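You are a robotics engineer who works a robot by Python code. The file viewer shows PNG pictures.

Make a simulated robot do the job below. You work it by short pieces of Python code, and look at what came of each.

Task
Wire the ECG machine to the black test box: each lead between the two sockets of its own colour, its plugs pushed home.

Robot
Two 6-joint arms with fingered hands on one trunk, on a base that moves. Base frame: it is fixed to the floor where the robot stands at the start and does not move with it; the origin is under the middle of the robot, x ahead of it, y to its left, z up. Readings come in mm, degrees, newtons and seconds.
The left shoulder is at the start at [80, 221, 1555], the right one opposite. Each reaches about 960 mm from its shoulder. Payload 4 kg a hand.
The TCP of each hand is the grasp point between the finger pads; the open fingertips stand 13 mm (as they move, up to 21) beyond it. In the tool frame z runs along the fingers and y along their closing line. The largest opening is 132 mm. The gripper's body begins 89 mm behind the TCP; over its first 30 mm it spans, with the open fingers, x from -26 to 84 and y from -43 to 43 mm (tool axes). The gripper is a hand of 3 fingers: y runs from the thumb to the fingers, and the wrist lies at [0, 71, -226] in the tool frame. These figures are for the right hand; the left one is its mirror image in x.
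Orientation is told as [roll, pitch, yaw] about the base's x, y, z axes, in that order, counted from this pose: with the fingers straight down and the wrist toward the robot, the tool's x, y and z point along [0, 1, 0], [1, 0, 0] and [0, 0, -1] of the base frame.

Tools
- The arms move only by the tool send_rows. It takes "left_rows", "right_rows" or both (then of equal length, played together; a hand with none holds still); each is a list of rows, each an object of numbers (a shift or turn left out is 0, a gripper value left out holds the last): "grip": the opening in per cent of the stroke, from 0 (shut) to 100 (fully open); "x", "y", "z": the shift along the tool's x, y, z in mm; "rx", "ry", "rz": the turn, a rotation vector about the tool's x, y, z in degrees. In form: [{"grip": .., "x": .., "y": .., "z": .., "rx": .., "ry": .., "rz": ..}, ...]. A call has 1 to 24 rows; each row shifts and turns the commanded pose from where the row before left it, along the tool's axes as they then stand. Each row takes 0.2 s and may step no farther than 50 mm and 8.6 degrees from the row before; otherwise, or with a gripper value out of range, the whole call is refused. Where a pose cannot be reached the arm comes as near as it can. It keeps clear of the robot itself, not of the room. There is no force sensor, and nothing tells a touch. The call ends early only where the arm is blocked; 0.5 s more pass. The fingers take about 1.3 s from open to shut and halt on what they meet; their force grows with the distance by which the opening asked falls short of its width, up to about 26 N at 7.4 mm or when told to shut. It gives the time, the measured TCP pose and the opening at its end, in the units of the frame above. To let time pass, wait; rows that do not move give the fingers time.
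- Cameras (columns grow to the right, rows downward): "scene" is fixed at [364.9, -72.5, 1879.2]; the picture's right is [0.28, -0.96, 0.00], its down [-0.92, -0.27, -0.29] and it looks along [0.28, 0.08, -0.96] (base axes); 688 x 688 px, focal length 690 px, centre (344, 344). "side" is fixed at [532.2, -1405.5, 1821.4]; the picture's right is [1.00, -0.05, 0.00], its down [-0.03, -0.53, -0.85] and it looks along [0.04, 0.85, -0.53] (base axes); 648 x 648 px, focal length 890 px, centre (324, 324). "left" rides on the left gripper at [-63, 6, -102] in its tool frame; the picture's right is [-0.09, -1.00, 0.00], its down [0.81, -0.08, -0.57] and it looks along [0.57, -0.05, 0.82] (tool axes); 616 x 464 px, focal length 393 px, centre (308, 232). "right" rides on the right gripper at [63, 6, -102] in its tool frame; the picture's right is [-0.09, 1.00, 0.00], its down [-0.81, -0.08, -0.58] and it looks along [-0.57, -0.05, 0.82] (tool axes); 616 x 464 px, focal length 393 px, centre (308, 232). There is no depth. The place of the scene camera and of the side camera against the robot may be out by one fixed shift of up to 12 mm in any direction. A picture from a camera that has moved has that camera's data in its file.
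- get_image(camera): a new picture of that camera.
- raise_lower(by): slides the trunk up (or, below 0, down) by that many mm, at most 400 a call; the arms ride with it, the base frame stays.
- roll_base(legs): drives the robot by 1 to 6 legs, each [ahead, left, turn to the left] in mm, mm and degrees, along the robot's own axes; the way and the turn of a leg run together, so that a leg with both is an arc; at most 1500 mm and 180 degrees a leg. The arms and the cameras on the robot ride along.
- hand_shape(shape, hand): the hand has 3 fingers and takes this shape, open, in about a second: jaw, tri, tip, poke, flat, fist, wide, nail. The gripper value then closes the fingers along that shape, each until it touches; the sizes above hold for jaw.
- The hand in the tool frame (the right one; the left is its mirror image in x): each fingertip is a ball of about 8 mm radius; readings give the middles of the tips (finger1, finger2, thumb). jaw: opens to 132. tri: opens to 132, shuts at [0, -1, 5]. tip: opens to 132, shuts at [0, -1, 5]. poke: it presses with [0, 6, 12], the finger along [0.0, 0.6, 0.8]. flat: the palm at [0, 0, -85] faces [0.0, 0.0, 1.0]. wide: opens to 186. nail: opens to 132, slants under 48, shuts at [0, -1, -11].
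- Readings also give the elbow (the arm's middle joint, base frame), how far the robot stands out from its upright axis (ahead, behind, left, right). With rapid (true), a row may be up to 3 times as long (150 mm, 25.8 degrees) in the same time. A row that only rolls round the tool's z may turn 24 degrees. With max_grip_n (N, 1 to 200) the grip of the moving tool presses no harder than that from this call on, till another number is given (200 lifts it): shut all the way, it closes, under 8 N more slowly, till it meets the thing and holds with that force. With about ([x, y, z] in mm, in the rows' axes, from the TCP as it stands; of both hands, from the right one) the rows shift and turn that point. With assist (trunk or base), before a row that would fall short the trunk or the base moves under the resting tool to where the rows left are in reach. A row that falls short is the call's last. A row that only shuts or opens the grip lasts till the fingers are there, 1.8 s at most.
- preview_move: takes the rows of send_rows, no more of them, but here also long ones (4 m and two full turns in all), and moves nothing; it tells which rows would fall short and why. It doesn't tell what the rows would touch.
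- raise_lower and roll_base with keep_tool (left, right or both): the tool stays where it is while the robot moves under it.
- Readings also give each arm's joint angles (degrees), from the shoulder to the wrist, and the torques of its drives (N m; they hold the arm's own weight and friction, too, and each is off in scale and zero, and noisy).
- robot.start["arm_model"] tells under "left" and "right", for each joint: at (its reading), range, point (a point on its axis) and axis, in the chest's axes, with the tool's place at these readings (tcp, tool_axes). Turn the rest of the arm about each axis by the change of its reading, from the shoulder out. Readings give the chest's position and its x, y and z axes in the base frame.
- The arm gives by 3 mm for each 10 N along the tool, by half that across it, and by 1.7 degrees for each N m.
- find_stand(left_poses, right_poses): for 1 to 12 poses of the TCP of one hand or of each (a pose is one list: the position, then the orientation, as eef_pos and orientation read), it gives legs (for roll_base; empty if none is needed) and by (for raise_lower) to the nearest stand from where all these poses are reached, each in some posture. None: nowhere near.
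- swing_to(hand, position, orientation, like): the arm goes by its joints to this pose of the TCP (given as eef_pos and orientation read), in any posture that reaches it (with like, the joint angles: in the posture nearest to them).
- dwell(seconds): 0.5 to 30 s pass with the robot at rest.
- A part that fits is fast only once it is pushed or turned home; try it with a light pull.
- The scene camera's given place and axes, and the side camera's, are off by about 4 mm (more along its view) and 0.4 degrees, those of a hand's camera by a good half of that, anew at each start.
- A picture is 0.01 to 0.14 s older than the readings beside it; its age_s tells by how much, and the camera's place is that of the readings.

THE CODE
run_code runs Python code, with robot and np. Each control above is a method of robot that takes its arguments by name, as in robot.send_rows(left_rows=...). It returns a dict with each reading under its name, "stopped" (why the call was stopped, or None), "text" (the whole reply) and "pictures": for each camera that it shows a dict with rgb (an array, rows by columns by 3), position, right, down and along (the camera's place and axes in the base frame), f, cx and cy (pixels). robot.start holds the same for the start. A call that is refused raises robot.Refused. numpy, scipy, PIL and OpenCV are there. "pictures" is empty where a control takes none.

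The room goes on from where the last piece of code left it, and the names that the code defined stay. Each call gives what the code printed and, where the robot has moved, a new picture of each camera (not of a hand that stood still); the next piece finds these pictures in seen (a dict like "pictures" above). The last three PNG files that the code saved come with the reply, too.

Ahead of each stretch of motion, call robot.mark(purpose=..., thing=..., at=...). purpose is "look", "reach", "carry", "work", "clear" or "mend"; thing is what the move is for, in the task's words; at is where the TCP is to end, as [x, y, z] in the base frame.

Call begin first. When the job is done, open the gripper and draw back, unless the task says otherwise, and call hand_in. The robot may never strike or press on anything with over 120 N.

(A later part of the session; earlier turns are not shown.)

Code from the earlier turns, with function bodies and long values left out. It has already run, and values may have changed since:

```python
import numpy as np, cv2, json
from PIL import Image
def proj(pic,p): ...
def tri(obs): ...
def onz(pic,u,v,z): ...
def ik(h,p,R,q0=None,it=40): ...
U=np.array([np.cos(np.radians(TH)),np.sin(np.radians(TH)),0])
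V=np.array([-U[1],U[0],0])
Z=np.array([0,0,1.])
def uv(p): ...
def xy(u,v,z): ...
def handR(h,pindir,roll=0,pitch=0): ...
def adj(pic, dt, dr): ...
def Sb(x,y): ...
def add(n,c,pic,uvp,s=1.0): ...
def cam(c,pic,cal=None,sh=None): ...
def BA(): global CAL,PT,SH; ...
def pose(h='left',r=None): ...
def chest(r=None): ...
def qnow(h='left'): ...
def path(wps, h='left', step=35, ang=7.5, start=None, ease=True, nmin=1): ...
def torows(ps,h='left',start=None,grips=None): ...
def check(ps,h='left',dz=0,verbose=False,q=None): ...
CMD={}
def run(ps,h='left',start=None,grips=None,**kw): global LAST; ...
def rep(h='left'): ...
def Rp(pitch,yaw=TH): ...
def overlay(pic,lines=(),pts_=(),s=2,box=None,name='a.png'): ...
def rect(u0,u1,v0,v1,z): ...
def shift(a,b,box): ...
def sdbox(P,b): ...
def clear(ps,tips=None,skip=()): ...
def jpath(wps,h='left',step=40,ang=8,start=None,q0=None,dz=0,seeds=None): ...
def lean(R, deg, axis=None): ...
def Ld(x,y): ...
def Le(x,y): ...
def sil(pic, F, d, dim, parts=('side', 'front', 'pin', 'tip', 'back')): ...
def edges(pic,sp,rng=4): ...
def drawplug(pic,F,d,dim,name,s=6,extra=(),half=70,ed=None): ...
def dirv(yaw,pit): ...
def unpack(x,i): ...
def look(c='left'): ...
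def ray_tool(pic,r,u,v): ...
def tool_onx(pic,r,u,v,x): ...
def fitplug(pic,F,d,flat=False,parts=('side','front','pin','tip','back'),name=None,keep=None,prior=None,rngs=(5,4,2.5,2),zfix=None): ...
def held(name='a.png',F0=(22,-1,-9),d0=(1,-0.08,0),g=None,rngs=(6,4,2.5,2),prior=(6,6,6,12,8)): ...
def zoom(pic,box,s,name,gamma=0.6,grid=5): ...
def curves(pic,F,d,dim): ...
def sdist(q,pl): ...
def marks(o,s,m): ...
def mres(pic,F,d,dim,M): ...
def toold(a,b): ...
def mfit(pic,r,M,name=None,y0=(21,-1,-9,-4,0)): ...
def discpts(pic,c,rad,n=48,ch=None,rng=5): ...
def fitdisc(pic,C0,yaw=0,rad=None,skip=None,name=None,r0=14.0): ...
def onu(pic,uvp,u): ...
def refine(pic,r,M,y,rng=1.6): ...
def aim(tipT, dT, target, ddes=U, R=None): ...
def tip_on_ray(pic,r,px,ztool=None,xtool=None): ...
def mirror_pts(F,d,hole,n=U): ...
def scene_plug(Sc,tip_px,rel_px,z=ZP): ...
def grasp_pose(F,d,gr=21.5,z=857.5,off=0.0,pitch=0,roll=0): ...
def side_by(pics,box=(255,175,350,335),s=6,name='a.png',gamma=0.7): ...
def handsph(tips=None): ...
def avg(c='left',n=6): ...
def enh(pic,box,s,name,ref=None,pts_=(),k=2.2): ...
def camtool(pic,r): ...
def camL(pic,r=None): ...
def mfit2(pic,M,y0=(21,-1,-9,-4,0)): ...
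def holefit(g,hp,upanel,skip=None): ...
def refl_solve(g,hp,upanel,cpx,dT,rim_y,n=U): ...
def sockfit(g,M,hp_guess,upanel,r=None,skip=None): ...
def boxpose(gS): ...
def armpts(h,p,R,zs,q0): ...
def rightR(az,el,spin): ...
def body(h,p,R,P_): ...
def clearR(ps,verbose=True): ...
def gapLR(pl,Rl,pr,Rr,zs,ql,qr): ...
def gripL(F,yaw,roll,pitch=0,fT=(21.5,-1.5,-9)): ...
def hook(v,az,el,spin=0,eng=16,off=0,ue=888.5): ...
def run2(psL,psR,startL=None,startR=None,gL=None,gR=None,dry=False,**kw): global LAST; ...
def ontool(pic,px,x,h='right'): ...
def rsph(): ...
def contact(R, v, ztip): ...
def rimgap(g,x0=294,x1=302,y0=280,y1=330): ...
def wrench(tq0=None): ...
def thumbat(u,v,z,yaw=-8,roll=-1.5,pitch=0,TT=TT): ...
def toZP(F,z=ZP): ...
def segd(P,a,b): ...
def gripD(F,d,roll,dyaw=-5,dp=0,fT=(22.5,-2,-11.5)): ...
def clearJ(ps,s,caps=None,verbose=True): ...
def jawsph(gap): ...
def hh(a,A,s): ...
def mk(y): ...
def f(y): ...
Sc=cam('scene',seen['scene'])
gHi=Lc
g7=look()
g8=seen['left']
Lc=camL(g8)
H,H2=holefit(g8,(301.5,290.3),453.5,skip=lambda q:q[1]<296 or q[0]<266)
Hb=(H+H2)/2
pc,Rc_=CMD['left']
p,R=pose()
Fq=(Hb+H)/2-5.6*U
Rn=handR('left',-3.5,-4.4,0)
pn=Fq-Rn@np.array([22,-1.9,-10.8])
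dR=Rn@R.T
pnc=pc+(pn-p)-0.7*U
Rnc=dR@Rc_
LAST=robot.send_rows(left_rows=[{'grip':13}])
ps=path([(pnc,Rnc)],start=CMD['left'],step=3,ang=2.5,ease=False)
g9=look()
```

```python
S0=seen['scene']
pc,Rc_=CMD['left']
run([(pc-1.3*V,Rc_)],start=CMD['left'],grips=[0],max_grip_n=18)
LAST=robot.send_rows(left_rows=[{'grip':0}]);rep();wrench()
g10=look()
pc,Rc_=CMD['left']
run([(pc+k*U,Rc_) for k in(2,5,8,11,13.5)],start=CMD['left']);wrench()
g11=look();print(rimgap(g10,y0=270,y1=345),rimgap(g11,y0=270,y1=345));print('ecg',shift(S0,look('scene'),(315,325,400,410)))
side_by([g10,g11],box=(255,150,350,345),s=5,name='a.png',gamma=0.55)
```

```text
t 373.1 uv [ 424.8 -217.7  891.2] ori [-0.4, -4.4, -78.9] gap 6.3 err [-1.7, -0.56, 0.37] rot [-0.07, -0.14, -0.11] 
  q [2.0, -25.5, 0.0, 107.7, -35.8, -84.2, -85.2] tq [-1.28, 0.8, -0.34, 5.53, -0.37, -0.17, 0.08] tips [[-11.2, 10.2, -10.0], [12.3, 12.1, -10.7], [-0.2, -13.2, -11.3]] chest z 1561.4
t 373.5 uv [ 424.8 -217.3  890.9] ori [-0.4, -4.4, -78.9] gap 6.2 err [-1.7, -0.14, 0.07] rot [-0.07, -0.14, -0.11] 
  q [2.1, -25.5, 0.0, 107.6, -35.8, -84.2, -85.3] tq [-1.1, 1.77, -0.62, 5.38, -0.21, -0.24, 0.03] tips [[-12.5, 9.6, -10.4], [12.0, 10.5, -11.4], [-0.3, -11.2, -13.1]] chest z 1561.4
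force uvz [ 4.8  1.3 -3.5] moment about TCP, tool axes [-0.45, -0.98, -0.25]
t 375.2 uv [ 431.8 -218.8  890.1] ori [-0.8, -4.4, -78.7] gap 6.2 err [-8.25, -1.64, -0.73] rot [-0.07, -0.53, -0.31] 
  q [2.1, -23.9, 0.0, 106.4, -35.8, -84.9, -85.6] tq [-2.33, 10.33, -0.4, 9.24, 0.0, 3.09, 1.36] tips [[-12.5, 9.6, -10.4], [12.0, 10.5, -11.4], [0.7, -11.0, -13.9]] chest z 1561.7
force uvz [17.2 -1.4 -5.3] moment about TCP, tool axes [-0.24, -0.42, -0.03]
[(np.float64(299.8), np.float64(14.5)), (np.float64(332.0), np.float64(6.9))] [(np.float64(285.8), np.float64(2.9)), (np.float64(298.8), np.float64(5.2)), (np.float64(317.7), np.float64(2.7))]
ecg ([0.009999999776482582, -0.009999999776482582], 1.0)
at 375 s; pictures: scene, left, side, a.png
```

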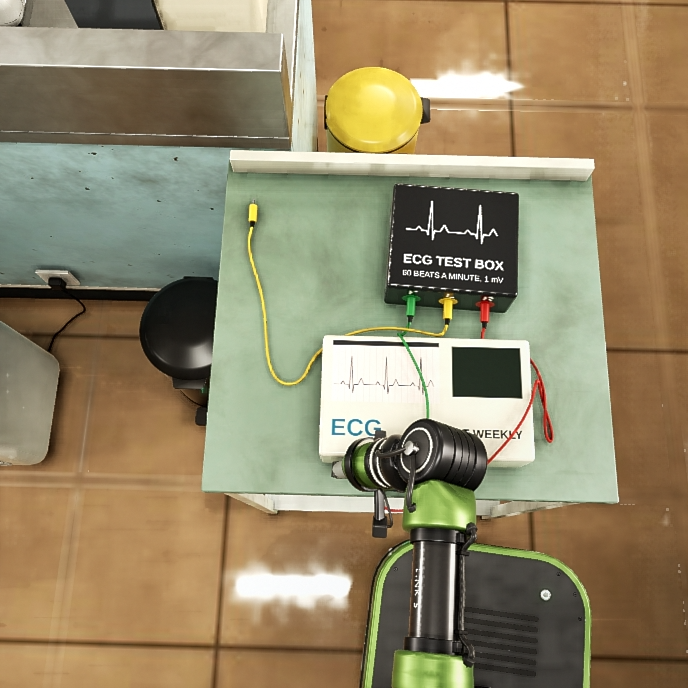

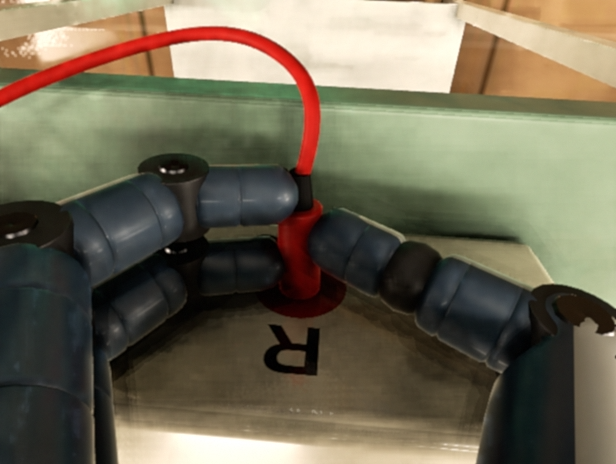

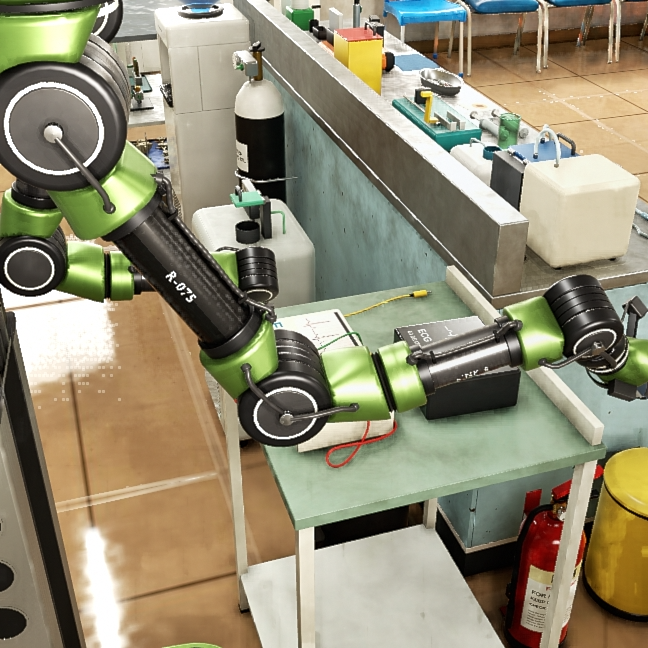

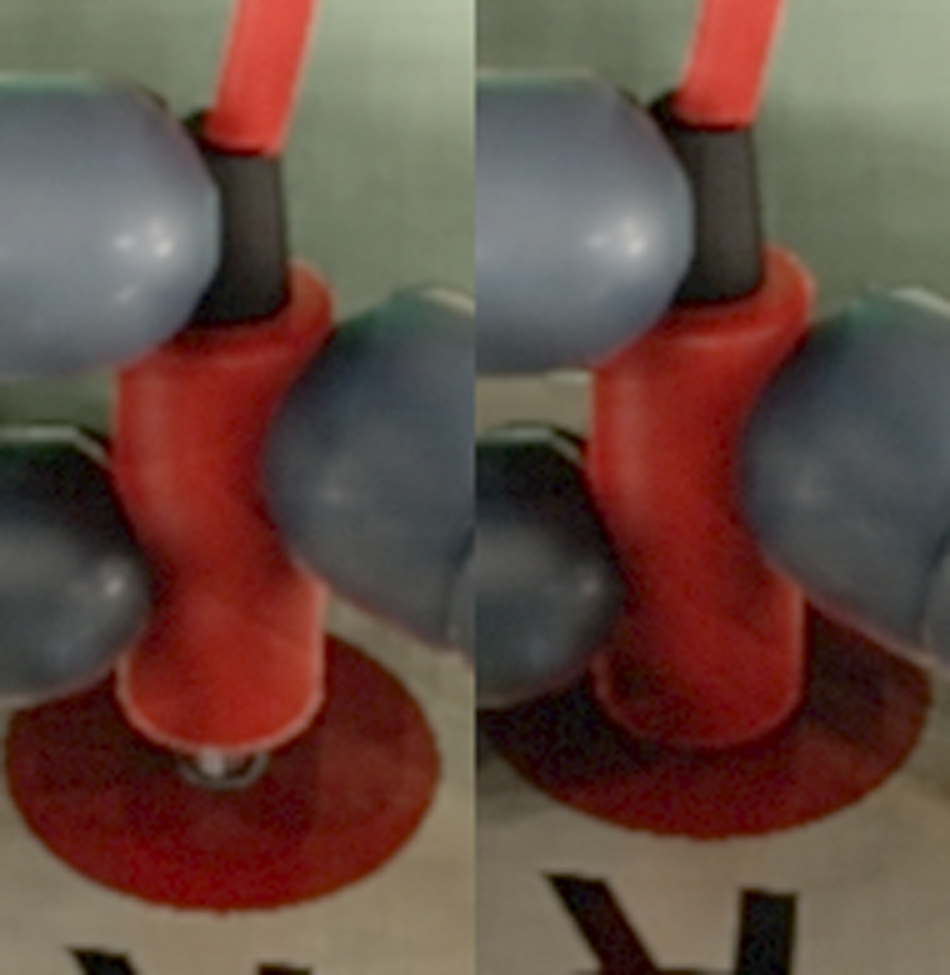

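```python
Lc=camL(g11);yd=fitdisc(Lc,onu(Lc,(302,291),453.5),rad=13.91,skip=lambda q:q[1]<292 or q[0]<270);C=xy(*yd[:3])
print('flush would read',proj(Lc,C+13.91*Z)[1]-proj(Lc,C+6.13*Z-0.3*U)[1])
pc,Rc_=CMD['left']
run([(pc+1.5*U+0.4*Z,Rc_),(pc+3*U+0.8*Z,Rc_)],start=CMD['left']);wrench()
g12=avg('left',3);print(rimgap(g12,x0=296,x1=304,y0=270,y1=345));print('ecg',shift(S0,look('scene'),(315,325,400,410)))
side_by([g11,g12],box=(255,150,350,345),s=5,name='a.png',gamma=0.55)
```

```text
disc [427.08, -218.76, 925.09, -0.14, 13.91] rms 3.39 centre px [286.6 273.6]
flush would read 29.231266369021
t 375.7 uv [ 431.9 -218.4  890.2] ori [-0.8, -4.4, -78.6] gap 5.9 err [-11.15, -1.26, -1.43] rot [-0.07, -0.52, -0.41] 
  q [2.3, -23.7, 0.0, 106.3, -35.8, -84.8, -85.9] tq [-1.64, 14.05, -0.77, 10.18, -0.5, 3.91, 1.64] tips [[-12.5, 9.6, -10.4], [12.0, 10.5, -11.4], [0.7, -11.0, -13.9]] chest z 1560.9
force uvz [24.7  2.6 -6.8] moment about TCP, tool axes [-0.72, -1.24, -0.21]
[(np.float64(288.2), np.float64(3.1)), (np.float64(298.5), np.float64(5.1)), (np.float64(316.7), np.float64(3.4)), (np.float64(343.3), np.float64(5.3))]
ecg ([0.009999999776482582, -0.009999999776482582], 1.0)
at 376 s; pictures: scene, side, a.png
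```

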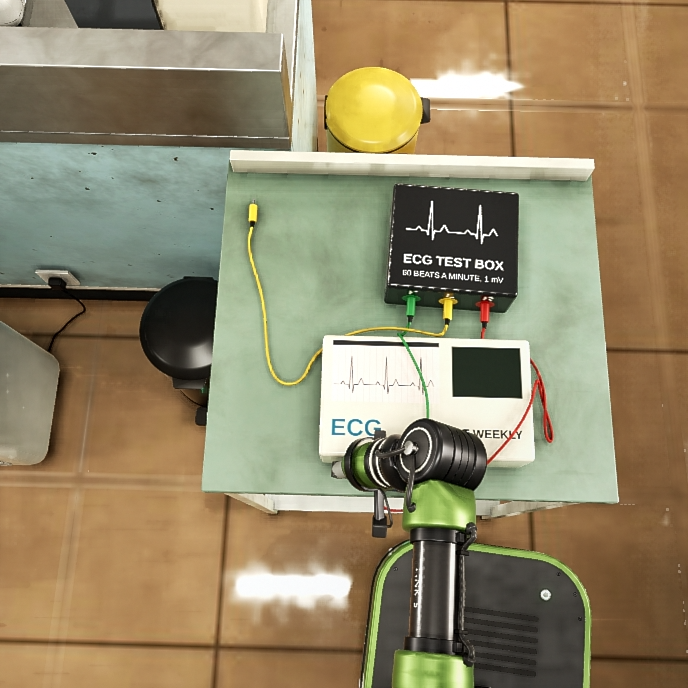

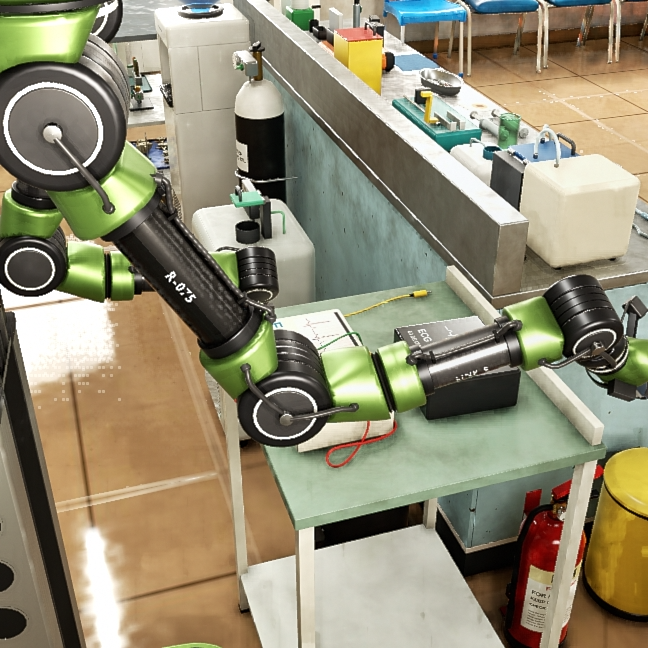

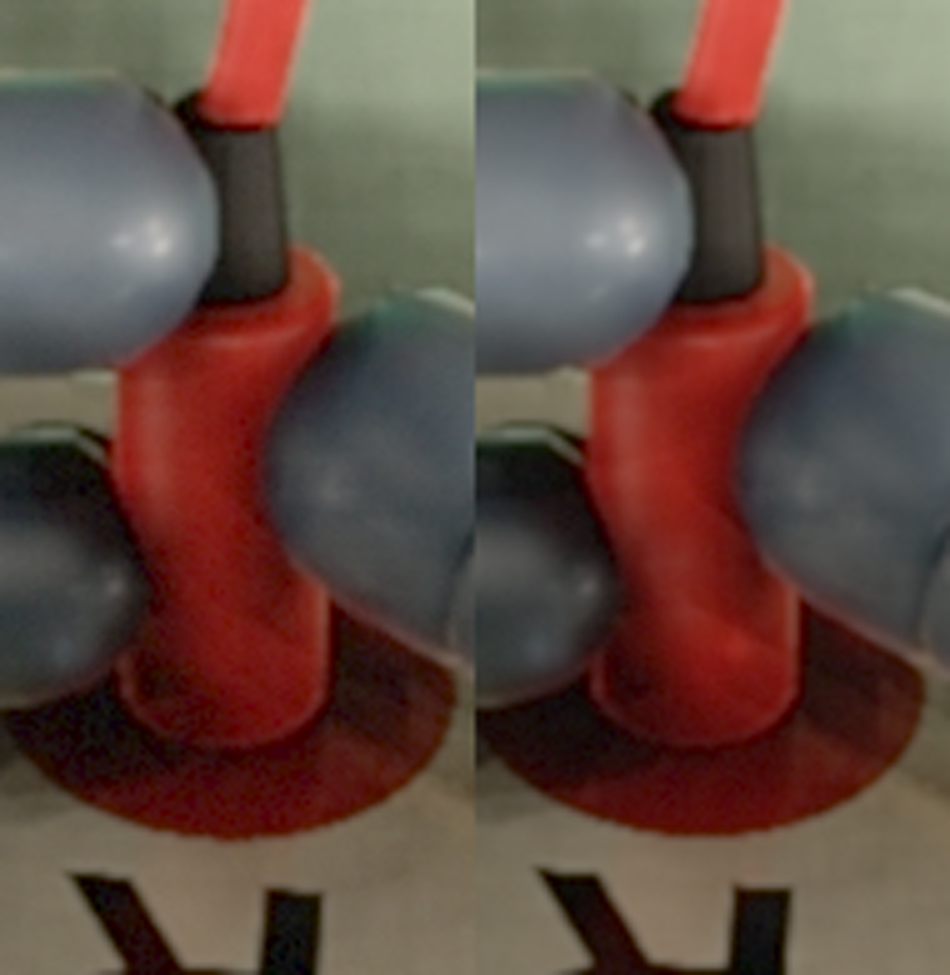

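```python
C=onu(Lc,(301,290.5),453.5);print('flush would read',proj(Lc,C+13.91*Z)[1]-proj(Lc,C+6.13*Z-0.3*U)[1],uv(C))
pc,Rc_=CMD['left']
run([(pc-5*U-0.3*Z,Rc_),(pc-10*U-0.7*Z,Rc_),(pc-13.5*U-0.8*Z,Rc_)],start=CMD['left']);wrench()
g13=avg('left',3);print(rimgap(g13,x0=296,x1=304,y0=270,y1=335))
side_by([g12,g13],box=(255,150,350,345),s=5,name='a.png',gamma=0.55)
```

```text
flush would read 20.707344336444407 [ 453.5 -217.   901.4]
t 376.5 uv [ 431.7 -218.8  890.1] ori [-0.3, -4.3, -78.8] gap 5.9 err [2.15, -1.62, -0.73] rot [0.03, -0.03, -0.21] 
  q [2.2, -24.7, 0.0, 107.1, -35.8, -84.2, -85.5] tq [-1.27, 0.23, -0.89, 5.5, 0.08, -0.17, 0.04] tips [[-12.5, 9.6, -10.4], [12.0, 10.5, -11.4], [0.7, -11.0, -13.9]] chest z 1561.5
force uvz [ 0.5  0.8 -2.2] moment about TCP, tool axes [-0.64, 0.01, 0.07]
[(np.float64(289.9), np.float64(3.5)), (np.float64(299.7), np.float64(6.5)), (np.float64(317.8), np.float64(4.1))]
at 377 s; pictures: scene, side, a.png
```

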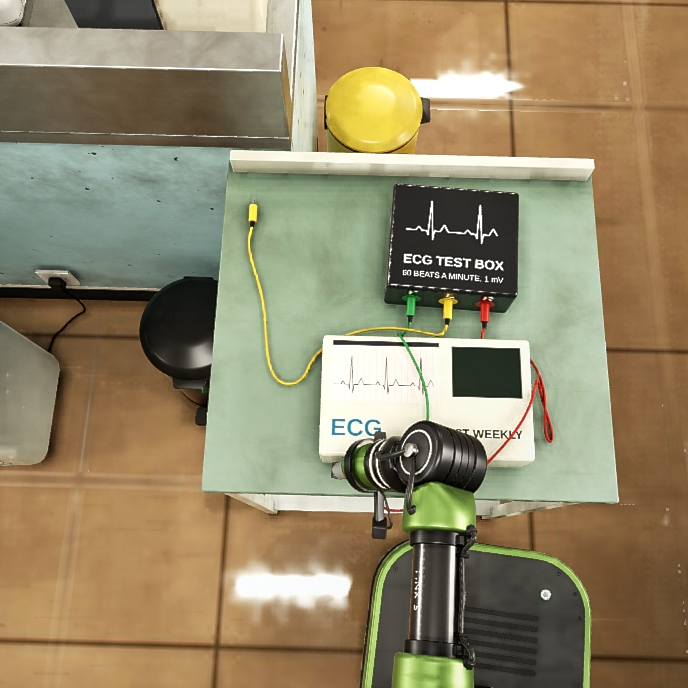

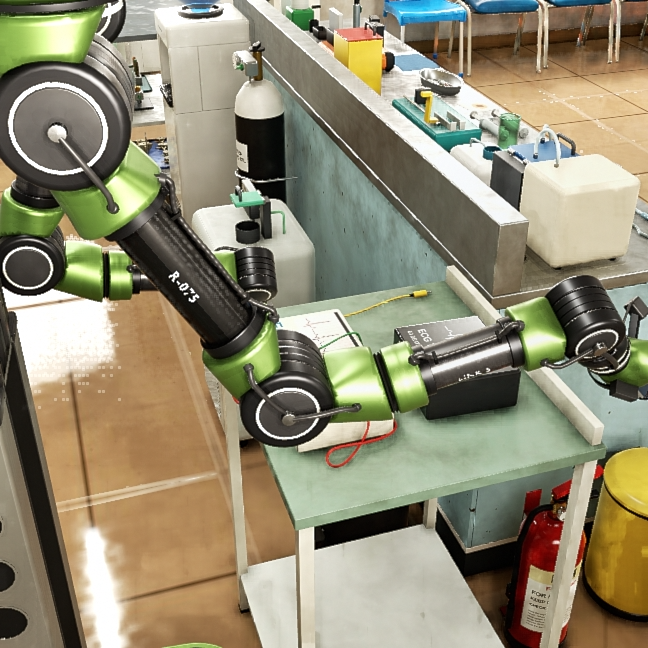

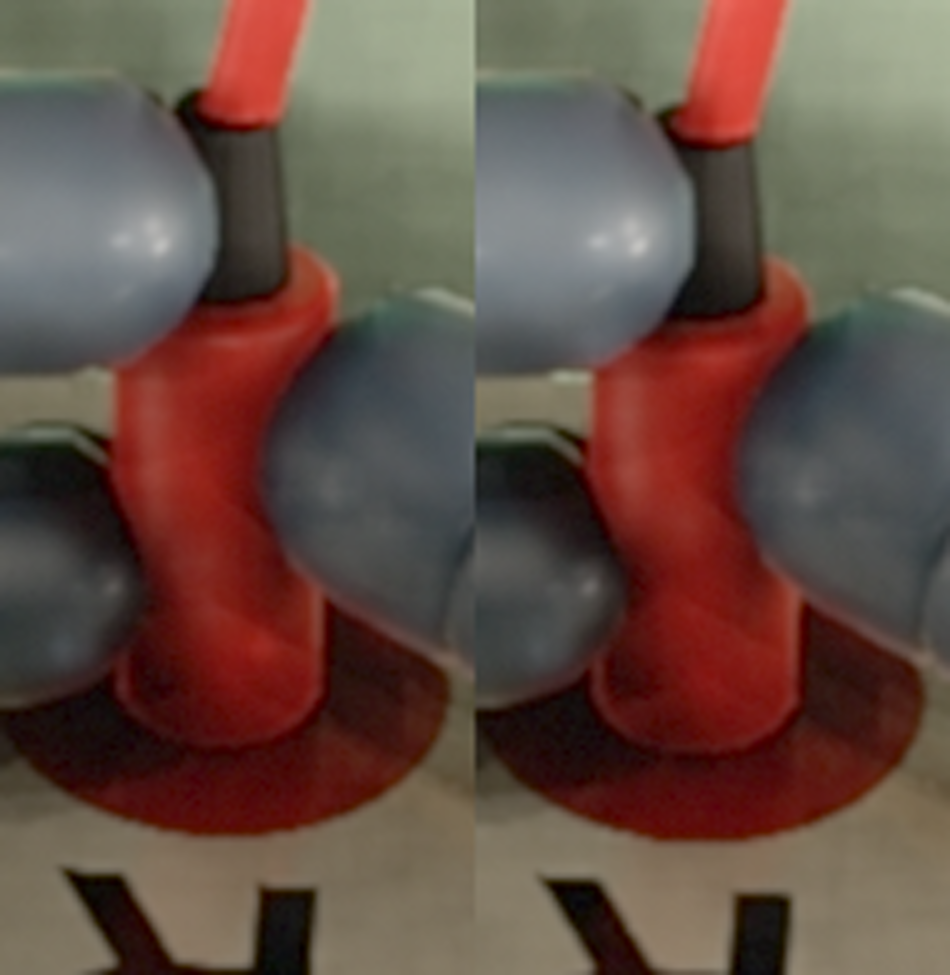

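```python
pc,Rc_=CMD['left']
run([(pc-1.5*U,Rc_),(pc-3*U,Rc_)],start=CMD['left']);wrench()
g14=avg('left',3);print(rimgap(g14,x0=296,x1=304,y0=270,y1=335))
side_by([g13,g14],box=(255,150,350,345),s=5,name='a.png',gamma=0.55)
```

```text
t 377.2 uv [ 430.5 -218.8  890.4] ori [-0.2, -4.3, -78.8] gap 6.0 err [3.92, -1.61, -0.43] rot [0.03, 0.07, -0.21] 
  q [2.1, -25.0, 0.0, 107.5, -35.8, -84.2, -85.3] tq [-1.26, -4.83, -0.44, 3.67, 0.09, -1.92, -0.63] tips [[-12.5, 9.6, -10.4], [12.0, 10.5, -11.4], [-0.1, -10.1, -13.0]] chest z 1561.3
force uvz [-8.  -0.8 -0.2] moment about TCP, tool axes [-0.19, 0.14, 0.05]
[(np.float64(290.1), np.float64(2.7)), (np.float64(300.7), np.float64(6.3)), (np.float64(317.9), np.float64(3.7))]
at 377 s; pictures: scene, side, a.png
```

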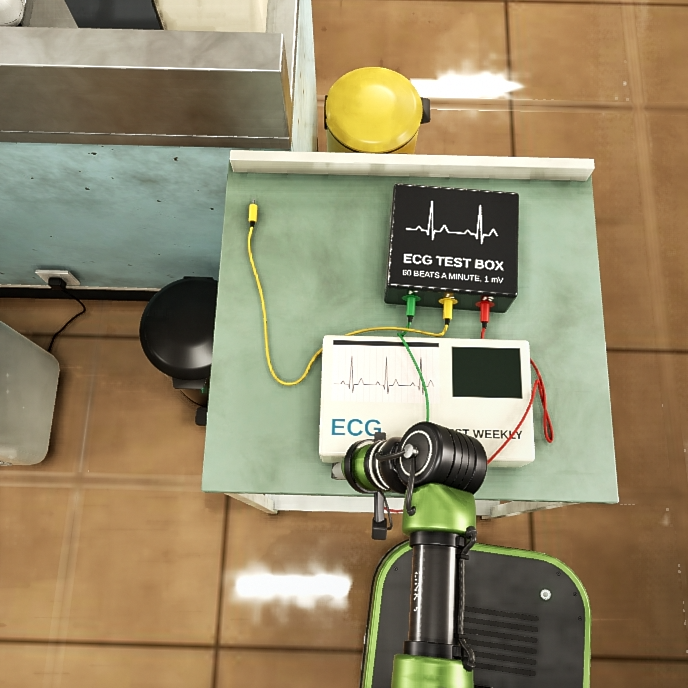

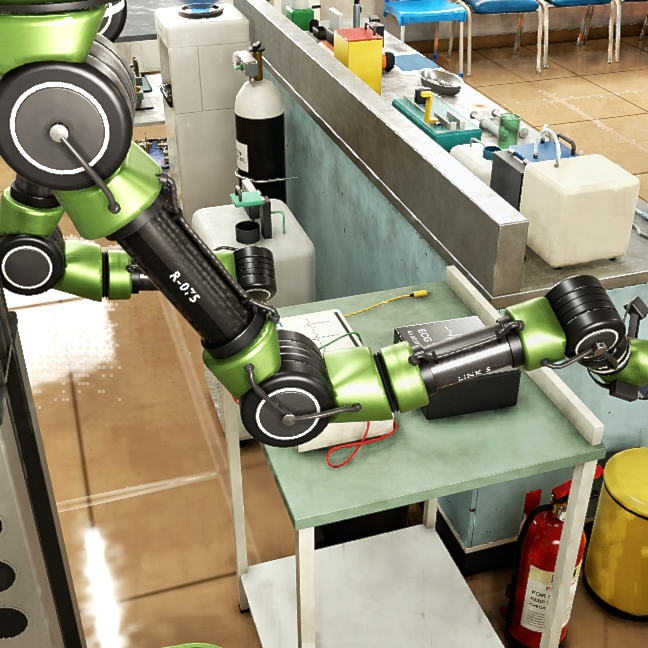

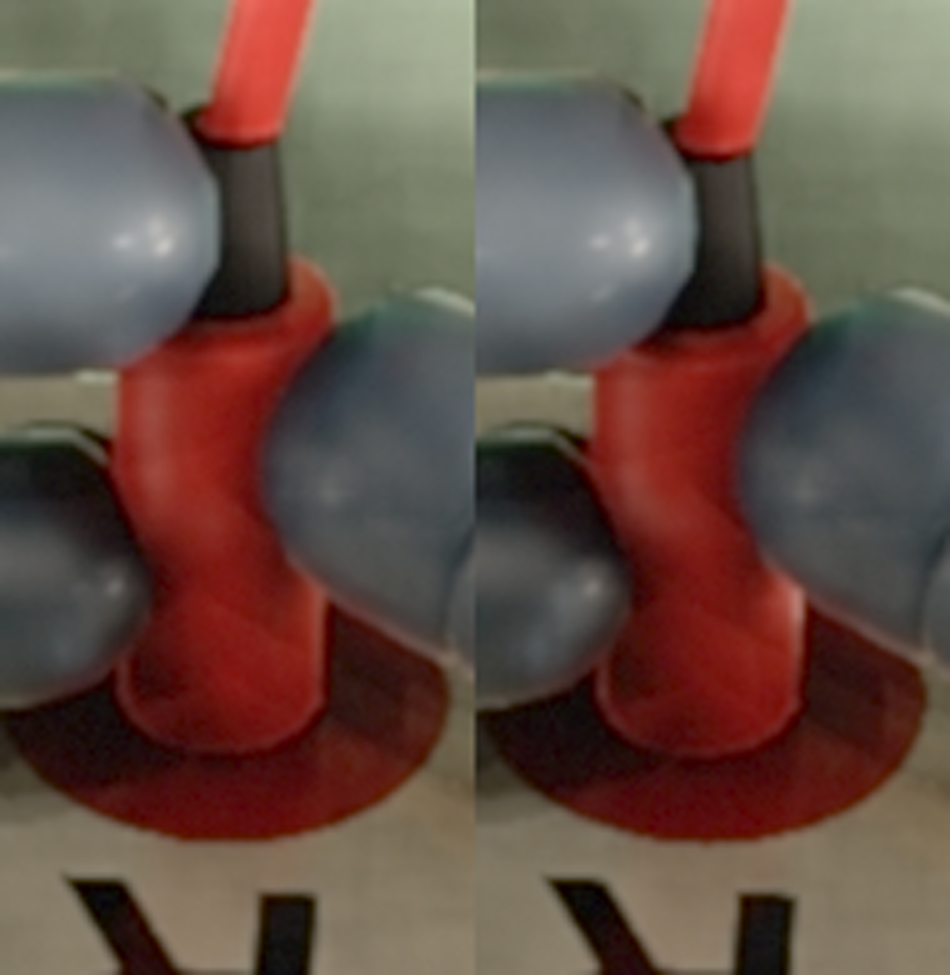

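```python
sc=[(466,488),(465,495),(461,499),(453,497),(446,489),(440,475),(436,461),(432,446),(428,437),(423,429),(427,420),(428,405),(424,385)]
hc=np.array([(30,-10),(40,5),(47,20),(49,35),(46,55),(37,72),(30,90),(28,110),(31,130),(40,150),(55,170),(75,181),(72,192)],float)
hc=np.array([hc[i]+(hc[i+1]-hc[i])*k for i in range(len(hc)-1) for k in np.linspace(0,1,8,endpoint=False)])
for s_ in sc[3:10]:
    b=min(((tri([(Sc,*s_),(gHi,*h_)]),h_) for h_ in hc),key=lambda t:t[0][1].sum());print(s_,uv(b[0][0]),b[0][1],b[1].round())
Sn=cam('scene',seen['scene'])
for s_ in((490,460),(510,436),(530,408)): print('red on top',uv(onz(Sn,*s_,949)))
for s_ in((432,446),(428,437),(423,429),(428,405)): print('green on top',uv(onz(Sn,*s_,949)))
overlay(gHi,[],[],s=3,box=(0,0,260,220),name='a.png')
```

```text
(453, 497) [ 409.  -319.9  890.2] [1.6 1.6] [ 30. -10.]
(446, 489) [ 417.2 -309.3  898.4] [0.1 0.1] [41.  7.]
(440, 475) [ 434.4 -298.9  914.8] [0.1 0.1] [47. 48.]
(436, 461) [ 449.2 -289.4  946.9] [0.2 0.2] [30. 92.]
(432, 446) [ 467.  -282.6  960.3] [0.2 0.2] [ 34. 138.]
(428, 437) [ 478.7 -277.   962. ] [0.1 0.1] [ 49. 162.]
(423, 429) [ 490.1 -270.9  956.9] [0.3 0.3] [ 72. 180.]
red on top [ 452.7 -360.6  949. ]
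red on top [ 485.5 -388.3  949. ]
red on top [ 524.4 -416.7  949. ]
green on top [ 468.8 -283.9  949. ]
green on top [ 480.7 -278.6  949. ]
green on top [ 491.2 -271.9  949. ]
green on top [ 524.1 -278.7  949. ]
at 377 s; pictures: a.png
```

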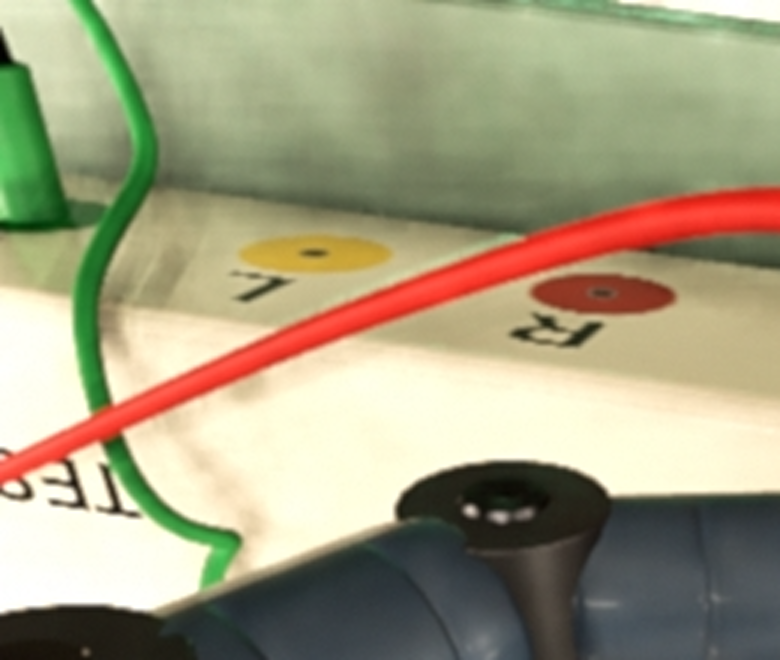

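```python
pc,Rc_=CMD['left']
ps0=[(pc+3.5*U,Rc_),(pc+3.5*U+1*Z,Rc_),(pc+1.5*U+9*Z,Rc_)]
Rs=handR('left',0,1.5,0)
ps1=path([(xy(426,-214,945),handR('left',-2,-2,0)),(xy(447,-206,982),Rs),(xy(470,-208,975),Rs),(xy(470,-214,963.5),Rs)],start=ps0[-1],step=18)
ps2=path([(xy(470,-307,963.5),Rs)],start=ps1[-1],step=19)
ps3=[(xy(470,-304,972),Rs),(xy(472,-297,990),Rs),(xy(476,-290,1005),Rs)]
ps=ps0+ps1+ps2+ps3;print(len(ps0),len(ps1),len(ps2));check(ps)
t60=np.array([[-12,47.5,6.3],[12,47.5,6.3],[0,-48.5,5]])
clear(ps[5:],t60)
pv=robot.preview_move(left_rows=torows(ps,start=CMD['left']));print(pv['text'])
if 'every row is in reach' in pv['text']:
    robot.mark(purpose='clear',thing='red plug in the ECG machine',at=ps1[2][0].tolist())
    n1=len(ps0)+len(ps1);g=[None]*n1;g[0]=16;g[3]=60
    run(ps[:n1],start=CMD['left'],grips=g);gA=look()
    robot.mark(purpose='work',thing='green lead (push its cord away from the yellow socket)',at=ps2[-1][0].tolist())
    run(ps[n1:],start=CMD['left'])
    Image.fromarray(gA['rgb']).save('a.png')
```

```text
3 9 6
check: rows 21 margin 0.1 max joint step 4.0 err 0.0 end q [ -17.1  -14.8  117.8  -42.2 -114.9  -81.3]
clear {'ecg': (1.0, 12, [-12.0, 48.0, 6.0]), 'box': (198.5, 12, [12.0, 68.0, -4.0]), 'rail': (426.7, 6, [48.0, 0.0, -120.0]), 'table': (63.6, 0, [0.0, -48.0, 5.0]), 'gplug': (194.9, 7, [12.0, 48.0, 6.0]), 'rplug': (196.1, 12, [12.0, 54.0, 3.0])}
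every row is in reach
left fingertips at the last pose, as now bent (base frame): [[525.0, -175.0, 1016.0], [548.0, -170.0, 1016.0], [531.0, -153.0, 1018.0]]
t 380.1 uv [ 467.5 -217.5  962.7] ori [-0.2, 1.3, -75.3] gap 77.6 err [-2.52, -3.46, -0.8] rot [-0.2, -0.2, -0.1] 
  q [-2.0, -19.7, 0.0, 114.8, -41.5, -99.2, -87.4] tq [-1.34, 3.63, -0.66, 5.38, -0.37, -0.19, 0.08] tips [[-12.0, 46.8, 5.1], [11.6, 47.8, 5.4], [0.5, -48.6, 3.4]] chest z 1560.6
t 382.5 uv [ 475.5 -292.5 1004.8] ori [-0.3, 1.3, -75.4] gap 77.8 err [-0.48, -2.51, -0.2] rot [-0.2, -0.3, 0.0] 
  q [-17.3, -15.2, 0.0, 118.2, -41.9, -115.1, -81.1] tq [-0.54, 4.39, -0.43, 5.91, -0.49, -0.4, -0.02] tips [[-12.0, 46.8, 5.1], [11.8, 47.3, 4.2], [0.5, -48.6, 3.4]] chest z 1560.2
at 382 s; pictures: scene, left, side, a.png
```

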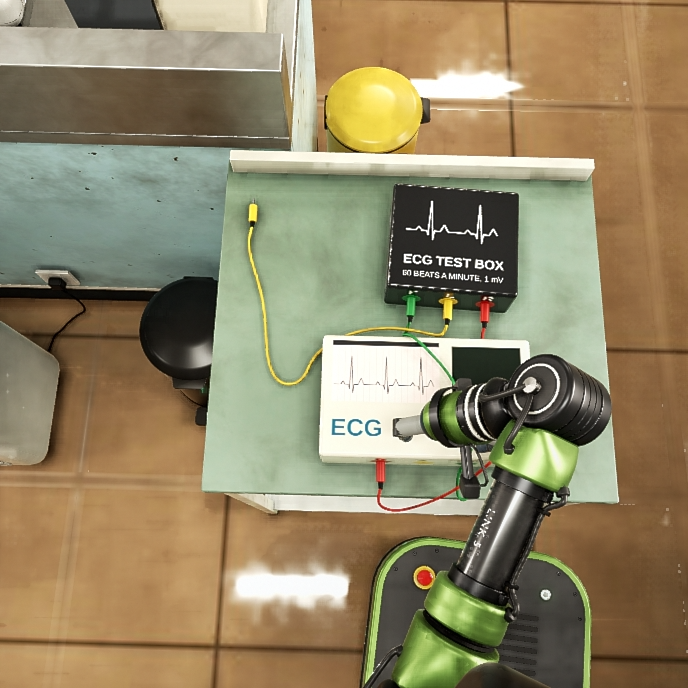

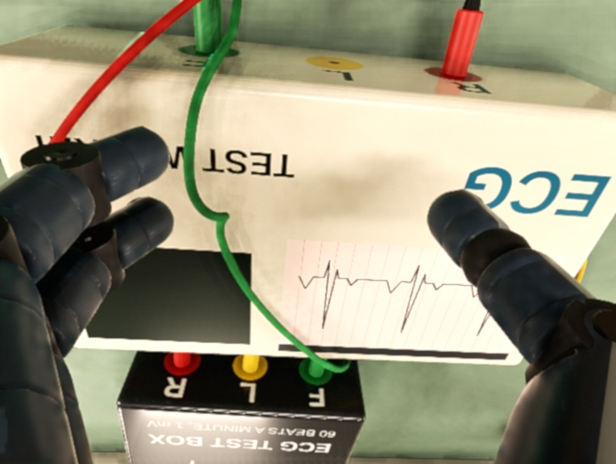

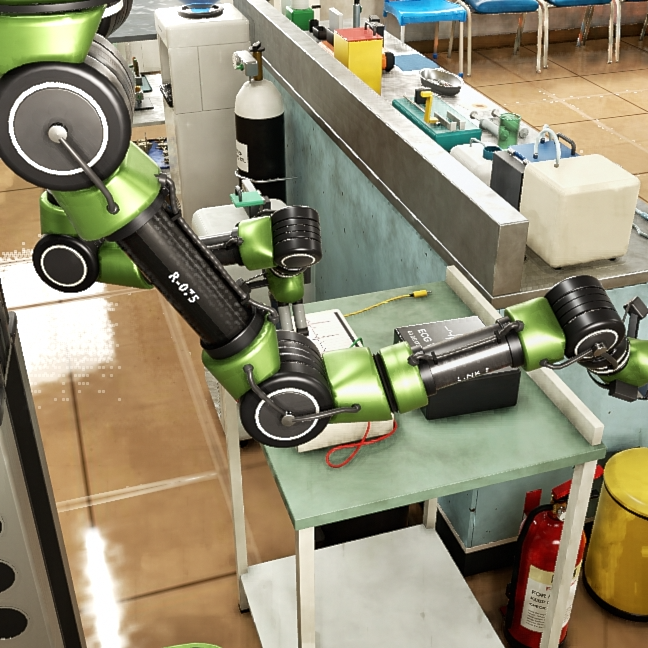

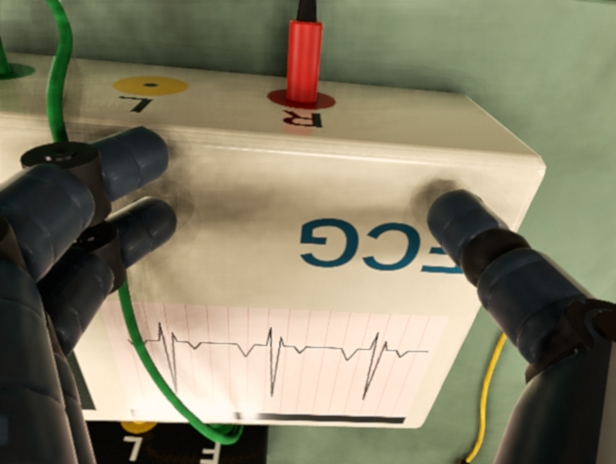

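```python
gTop=camL(seen['left']);Sn=cam('scene',seen['scene']);Sd=cam('side',seen['side'])
print('green at edge',uv(onu(gTop,(198,95),451)),'Y hole',uv(onu(gTop,(334,64),453.5)),'R',uv(onu(gTop,(455,74),453.5)))
print('wall foot',uv(onz(Sn,100,290,0)))
for a,b in(((287,66),(498,226)),((281,34),(527,221)),((291,135),(495,291))):
    x,r=tri([(Sn,*a),(Sd,*b)]);print(uv(x),r)
zoom(seen['scene'],(228,185,283,250),12,'a.png')
zoom(seen['side'],(400,190,560,320),6,'b.png',gamma=0.9,grid=20)
zoom(seen['scene'],(200,10,340,180),6,'c.png',gamma=0.9,grid=20)
```

```text
green at edge [ 451.  -325.7  982. ] Y hole [ 453.5 -277.6  907.1] R [ 453.5 -217.1  903.1]
wall foot [1025.1  555.2    0. ]
[ 985.5  -68.2 1034. ] [6.1 6.1]
[1053.7  -55.5 1025.7] [0.9 0.9]
[989.7 -63.2 873.4] [3.8 3.8]
at 382 s; pictures: a.png, b.png, c.png
```

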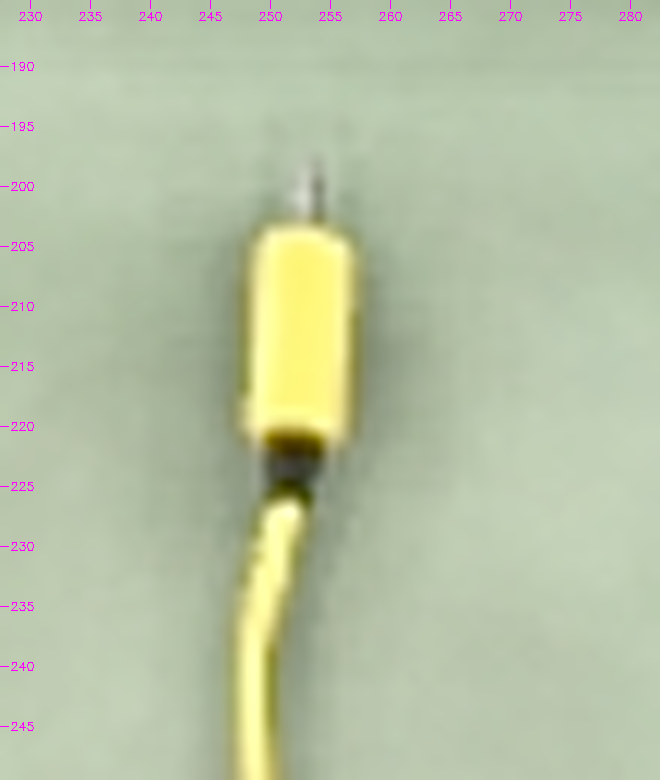

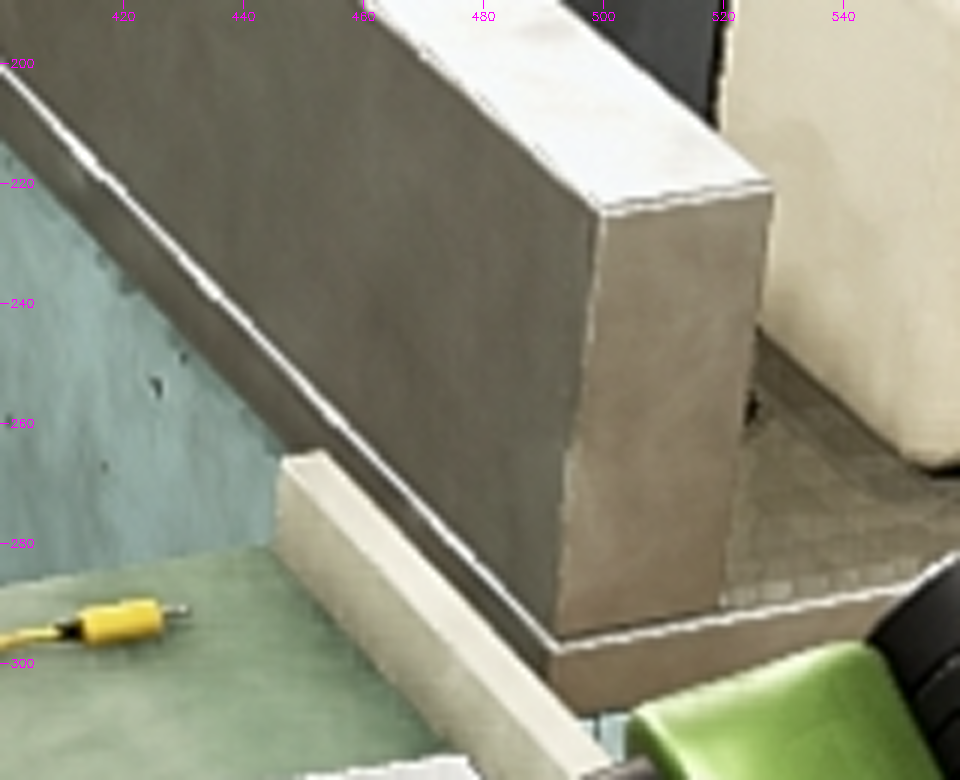

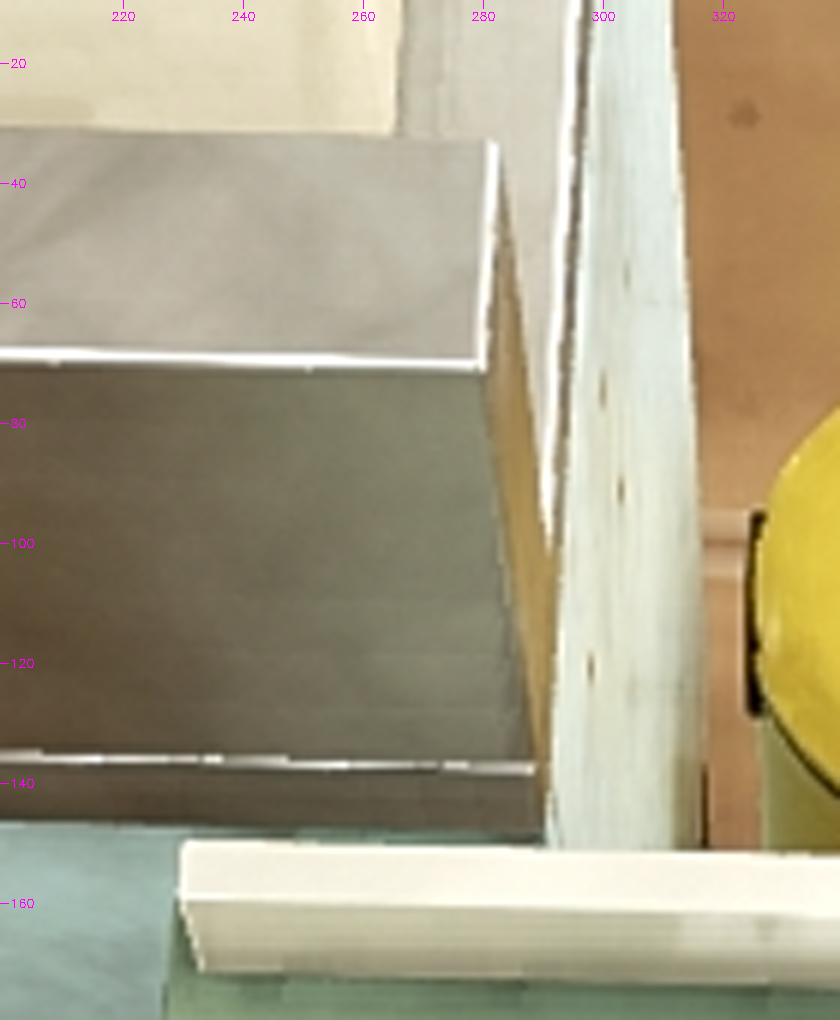

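```python
F,d=scene_plug(Sn,(253.2,198.0),(251.3,226.5))
pg,Rg=gripD(F,d,-4,dyaw=-3,dp=-1,fT=(15,-1.3,-10));pg[2]=856.2
c,Rc=chest()
for zc in(1330,1350,1370,1390):
    cz=c+(zc-c[2])*Z;out=[]
    for dz in(0,35,120):
        q,e,m=ik('left',Rc.T@(pg+dz*Z-cz),Rc.T@Rg,np.array([20,50,30,-20,-60,-90.]),150);out.append((round(e,1),round(m),q.round().tolist()))
    print(zc,out)
for zz in(947,952,957):print(uv(onz(gTop,198,95,zz)),uv(onz(gTop,190,140,zz)))
```

```text
scene plug: front [857.9  -7.7 867.8] dir 0.5 len 50.4
1330 [(np.float64(0.0), 36, [23.0, 51.0, 38.0, -35.0, -79.0, -106.0]), (np.float64(0.0), 31, [23.0, 51.0, 45.0, -34.0, -84.0, -110.0]), (np.float64(0.0), 20, [23.0, 53.0, 55.0, -34.0, -95.0, -117.0])]
1350 [(np.float64(0.0), 31, [23.0, 53.0, 33.0, -35.0, -75.0, -104.0]), (np.float64(0.0), 34, [23.0, 51.0, 42.0, -34.0, -81.0, -108.0]), (np.float64(0.0), 23, [23.0, 52.0, 54.0, -34.0, -92.0, -115.0])]
1370 [(np.float64(0.0), 22, [23.0, 55.0, 24.0, -36.0, -70.0, -100.0]), (np.float64(0.0), 35, [23.0, 52.0, 37.0, -35.0, -78.0, -106.0]), (np.float64(0.0), 25, [23.0, 51.0, 52.0, -34.0, -90.0, -114.0])]
1390 [(np.float64(4.4), 15, [23.0, 57.0, 17.0, -37.0, -66.0, -97.0]), (np.float64(0.0), 29, [23.0, 53.0, 31.0, -35.0, -74.0, -103.0]), (np.float64(0.0), 27, [23.0, 51.0, 49.0, -34.0, -88.0, -112.0])]
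[ 461.6 -333.4  947. ] [ 480.5 -337.9  947. ]
[ 460.1 -332.3  952. ] [ 478.4 -336.7  952. ]
[ 458.6 -331.2  957. ] [ 476.3 -335.4  957. ]
at 382 s; pictures: none, as the robot has not moved
```

```python
hv=pg+(40+200)*Z
ps=jpath([(hv,Rg)],start=CMD['left'],seeds={1:[23,51,41,-34,-81,-108]},step=45,ang=8)
check(ps);clear(ps,t60);print([uv(a[0]).round().tolist() for a in ps])
pv=robot.preview_move(left_rows=torows(ps,start=CMD['left']));print(pv['text'])
if 'every row is in reach' in pv['text'] and min(a[0][2] for a in ps)>990:
    robot.mark(purpose='reach',thing='free plug of the yellow lead',at=(pg+40*Z).tolist())
    g=[None]*len(ps);g[3]=16
    run(ps,start=CMD['left'],grips=g,max_grip_n=5)
    if np.linalg.norm(pose()[0]-hv)<12 and abs(LAST['chest position'][2]-1560)<8:
        LAST=robot.raise_lower(by=-200);print(LAST['stopped']);CMD.pop('left');rep()
```

```text
wp 0 err 0.0 margin 0.2 [ -16.8  -14.6  117.7  -42.3 -114.8  -81.7]
check: rows 13 margin 1.7 max joint step 6.9 err 0.0 end q [  23.    51.    40.6  -34.4  -80.6 -107.4]
clear {'ecg': (23.5, 3, [0.0, -48.0, 5.0]), 'box': (35.2, 4, [12.0, 48.0, 6.0]), 'rail': (162.8, 9, [12.0, 48.0, 6.0]), 'table': (108.9, 3, [12.0, 48.0, 6.0]), 'gplug': (69.1, 4, [12.0, 48.0, 6.0]), 'rplug': (90.2, 3, [12.0, 68.0, -4.0])}
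[[497.0, -290.0, 999.0], [540.0, -287.0, 990.0], [582.0, -278.0, 985.0], [624.0, -264.0, 984.0], [663.0, -246.0, 987.0], [700.0, -223.0, 993.0], [734.0, -197.0, 1003.0], [763.0, -167.0, 1015.0], [789.0, -135.0, 1029.0], [810.0, -100.0, 1046.0], [827.0, -64.0, 1065.0], [838.0, -28.0, 1085.0], [843.0, -9.0, 1096.0]]
every row is in reach
left fingertips at the last pose, as now bent (base frame): [[816.0, 154.0, 1095.0], [839.0, 158.0, 1095.0], [807.0, 250.0, 1089.0]]
at 382 s; pictures: scene, side
```

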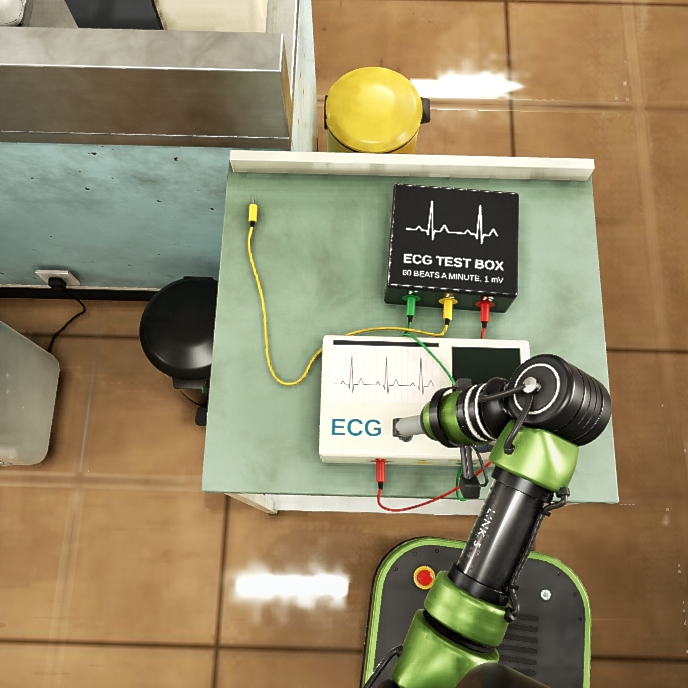

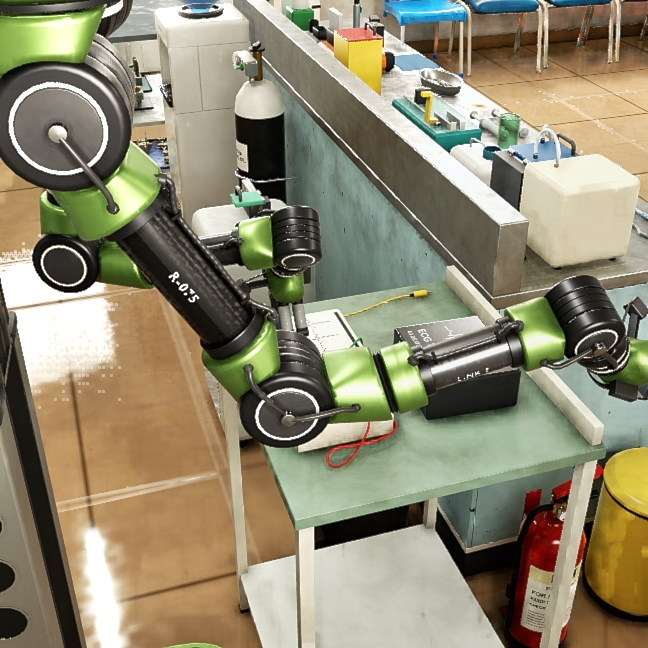

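```python
ps=jpath([(xy(620,-190,1035),handR('left',-1,-4,2)),(hv,Rg)],start=CMD['left'],seeds={2:[23,51,41,-34,-81,-108]},step=45,ang=8)
w,e,q=check(ps);clear(ps,t60);print([uv(a[0]).round().tolist() for a in ps])
pv=robot.preview_move(left_rows=torows(ps,start=CMD['left']));print(pv['text'])
if 'every row is in reach' in pv['text'] and min(a[0][2] for a in ps)>995 and w>0:
    robot.mark(purpose='reach',thing='free plug of the yellow lead',at=(pg+40*Z).tolist())
    g=[None]*len(ps);g[3]=16
    run(ps,start=CMD['left'],grips=g,max_grip_n=5)
    if np.linalg.norm(pose()[0]-hv)<12 and abs(LAST['chest position'][2]-1560)<8:
        LAST=robot.raise_lower(by=-200);print(LAST['stopped']);CMD.pop('left');rep()
```

```text
wp 0 err 0.0 margin 0.2 [ -16.8  -14.6  117.7  -42.3 -114.8  -81.7]
check: rows 12 margin 1.9 max joint step 15.3 err 0.0 end q [  23.    51.    40.6  -34.4  -80.6 -107.4]
clear {'ecg': (47.6, 0, [12.0, 48.0, 6.0]), 'box': (96.9, 4, [12.0, 48.0, 6.0]), 'rail': (189.8, 10, [12.0, 48.0, 6.0]), 'table': (133.2, 0, [12.0, 48.0, 6.0]), 'gplug': (128.1, 4, [12.0, 48.0, 6.0]), 'rplug': (165.6, 2, [12.0, 68.0, -4.0])}
[[495.0, -282.0, 1009.0], [531.0, -259.0, 1016.0], [564.0, -232.0, 1022.0], [597.0, -205.0, 1029.0], [633.0, -182.0, 1038.0], [668.0, -159.0, 1047.0], [702.0, -133.0, 1055.0], [734.0, -106.0, 1063.0], [765.0, -76.0, 1070.0], [795.0, -47.0, 1077.0], [826.0, -19.0, 1087.0], [843.0, -9.0, 1096.0]]
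every row is in reach
left fingertips at the last pose, as now bent (base frame): [[815.0, 154.0, 1095.0], [839.0, 158.0, 1095.0], [807.0, 250.0, 1089.0]]
t 386.3 uv [ 842.3  -10.9 1094.5] ori [-0.5, -4.3, -77.6] gap 21.0 err [-0.48, -1.86, -1.7] rot [-0.26, 0.31, -0.24] 
  q [23.1, 48.7, 0.0, 45.2, -34.0, -82.4, -108.4] tq [-1.63, 23.91, -0.84, 6.0, -0.38, -0.21, 0.1] tips [[-13.1, 18.7, -9.6], [11.4, 19.3, -11.1], [-0.4, -19.6, -11.8]] chest z 1560.6
None
t 389.4 uv [841.1  -9.9 895.6] ori [-0.5, -4.3, -77.6] gap 21.0  
  q [23.1, 48.8, 0.0, 45.0, -34.0, -82.3, -108.4] tq [-1.59, 24.69, -0.57, 5.73, -0.48, -0.05, 0.07] tips [[-13.1, 18.7, -9.6], [11.4, 19.3, -11.1], [-0.4, -19.6, -11.8]] chest z 1361.5
at 389 s; pictures: scene, right, left, side
```

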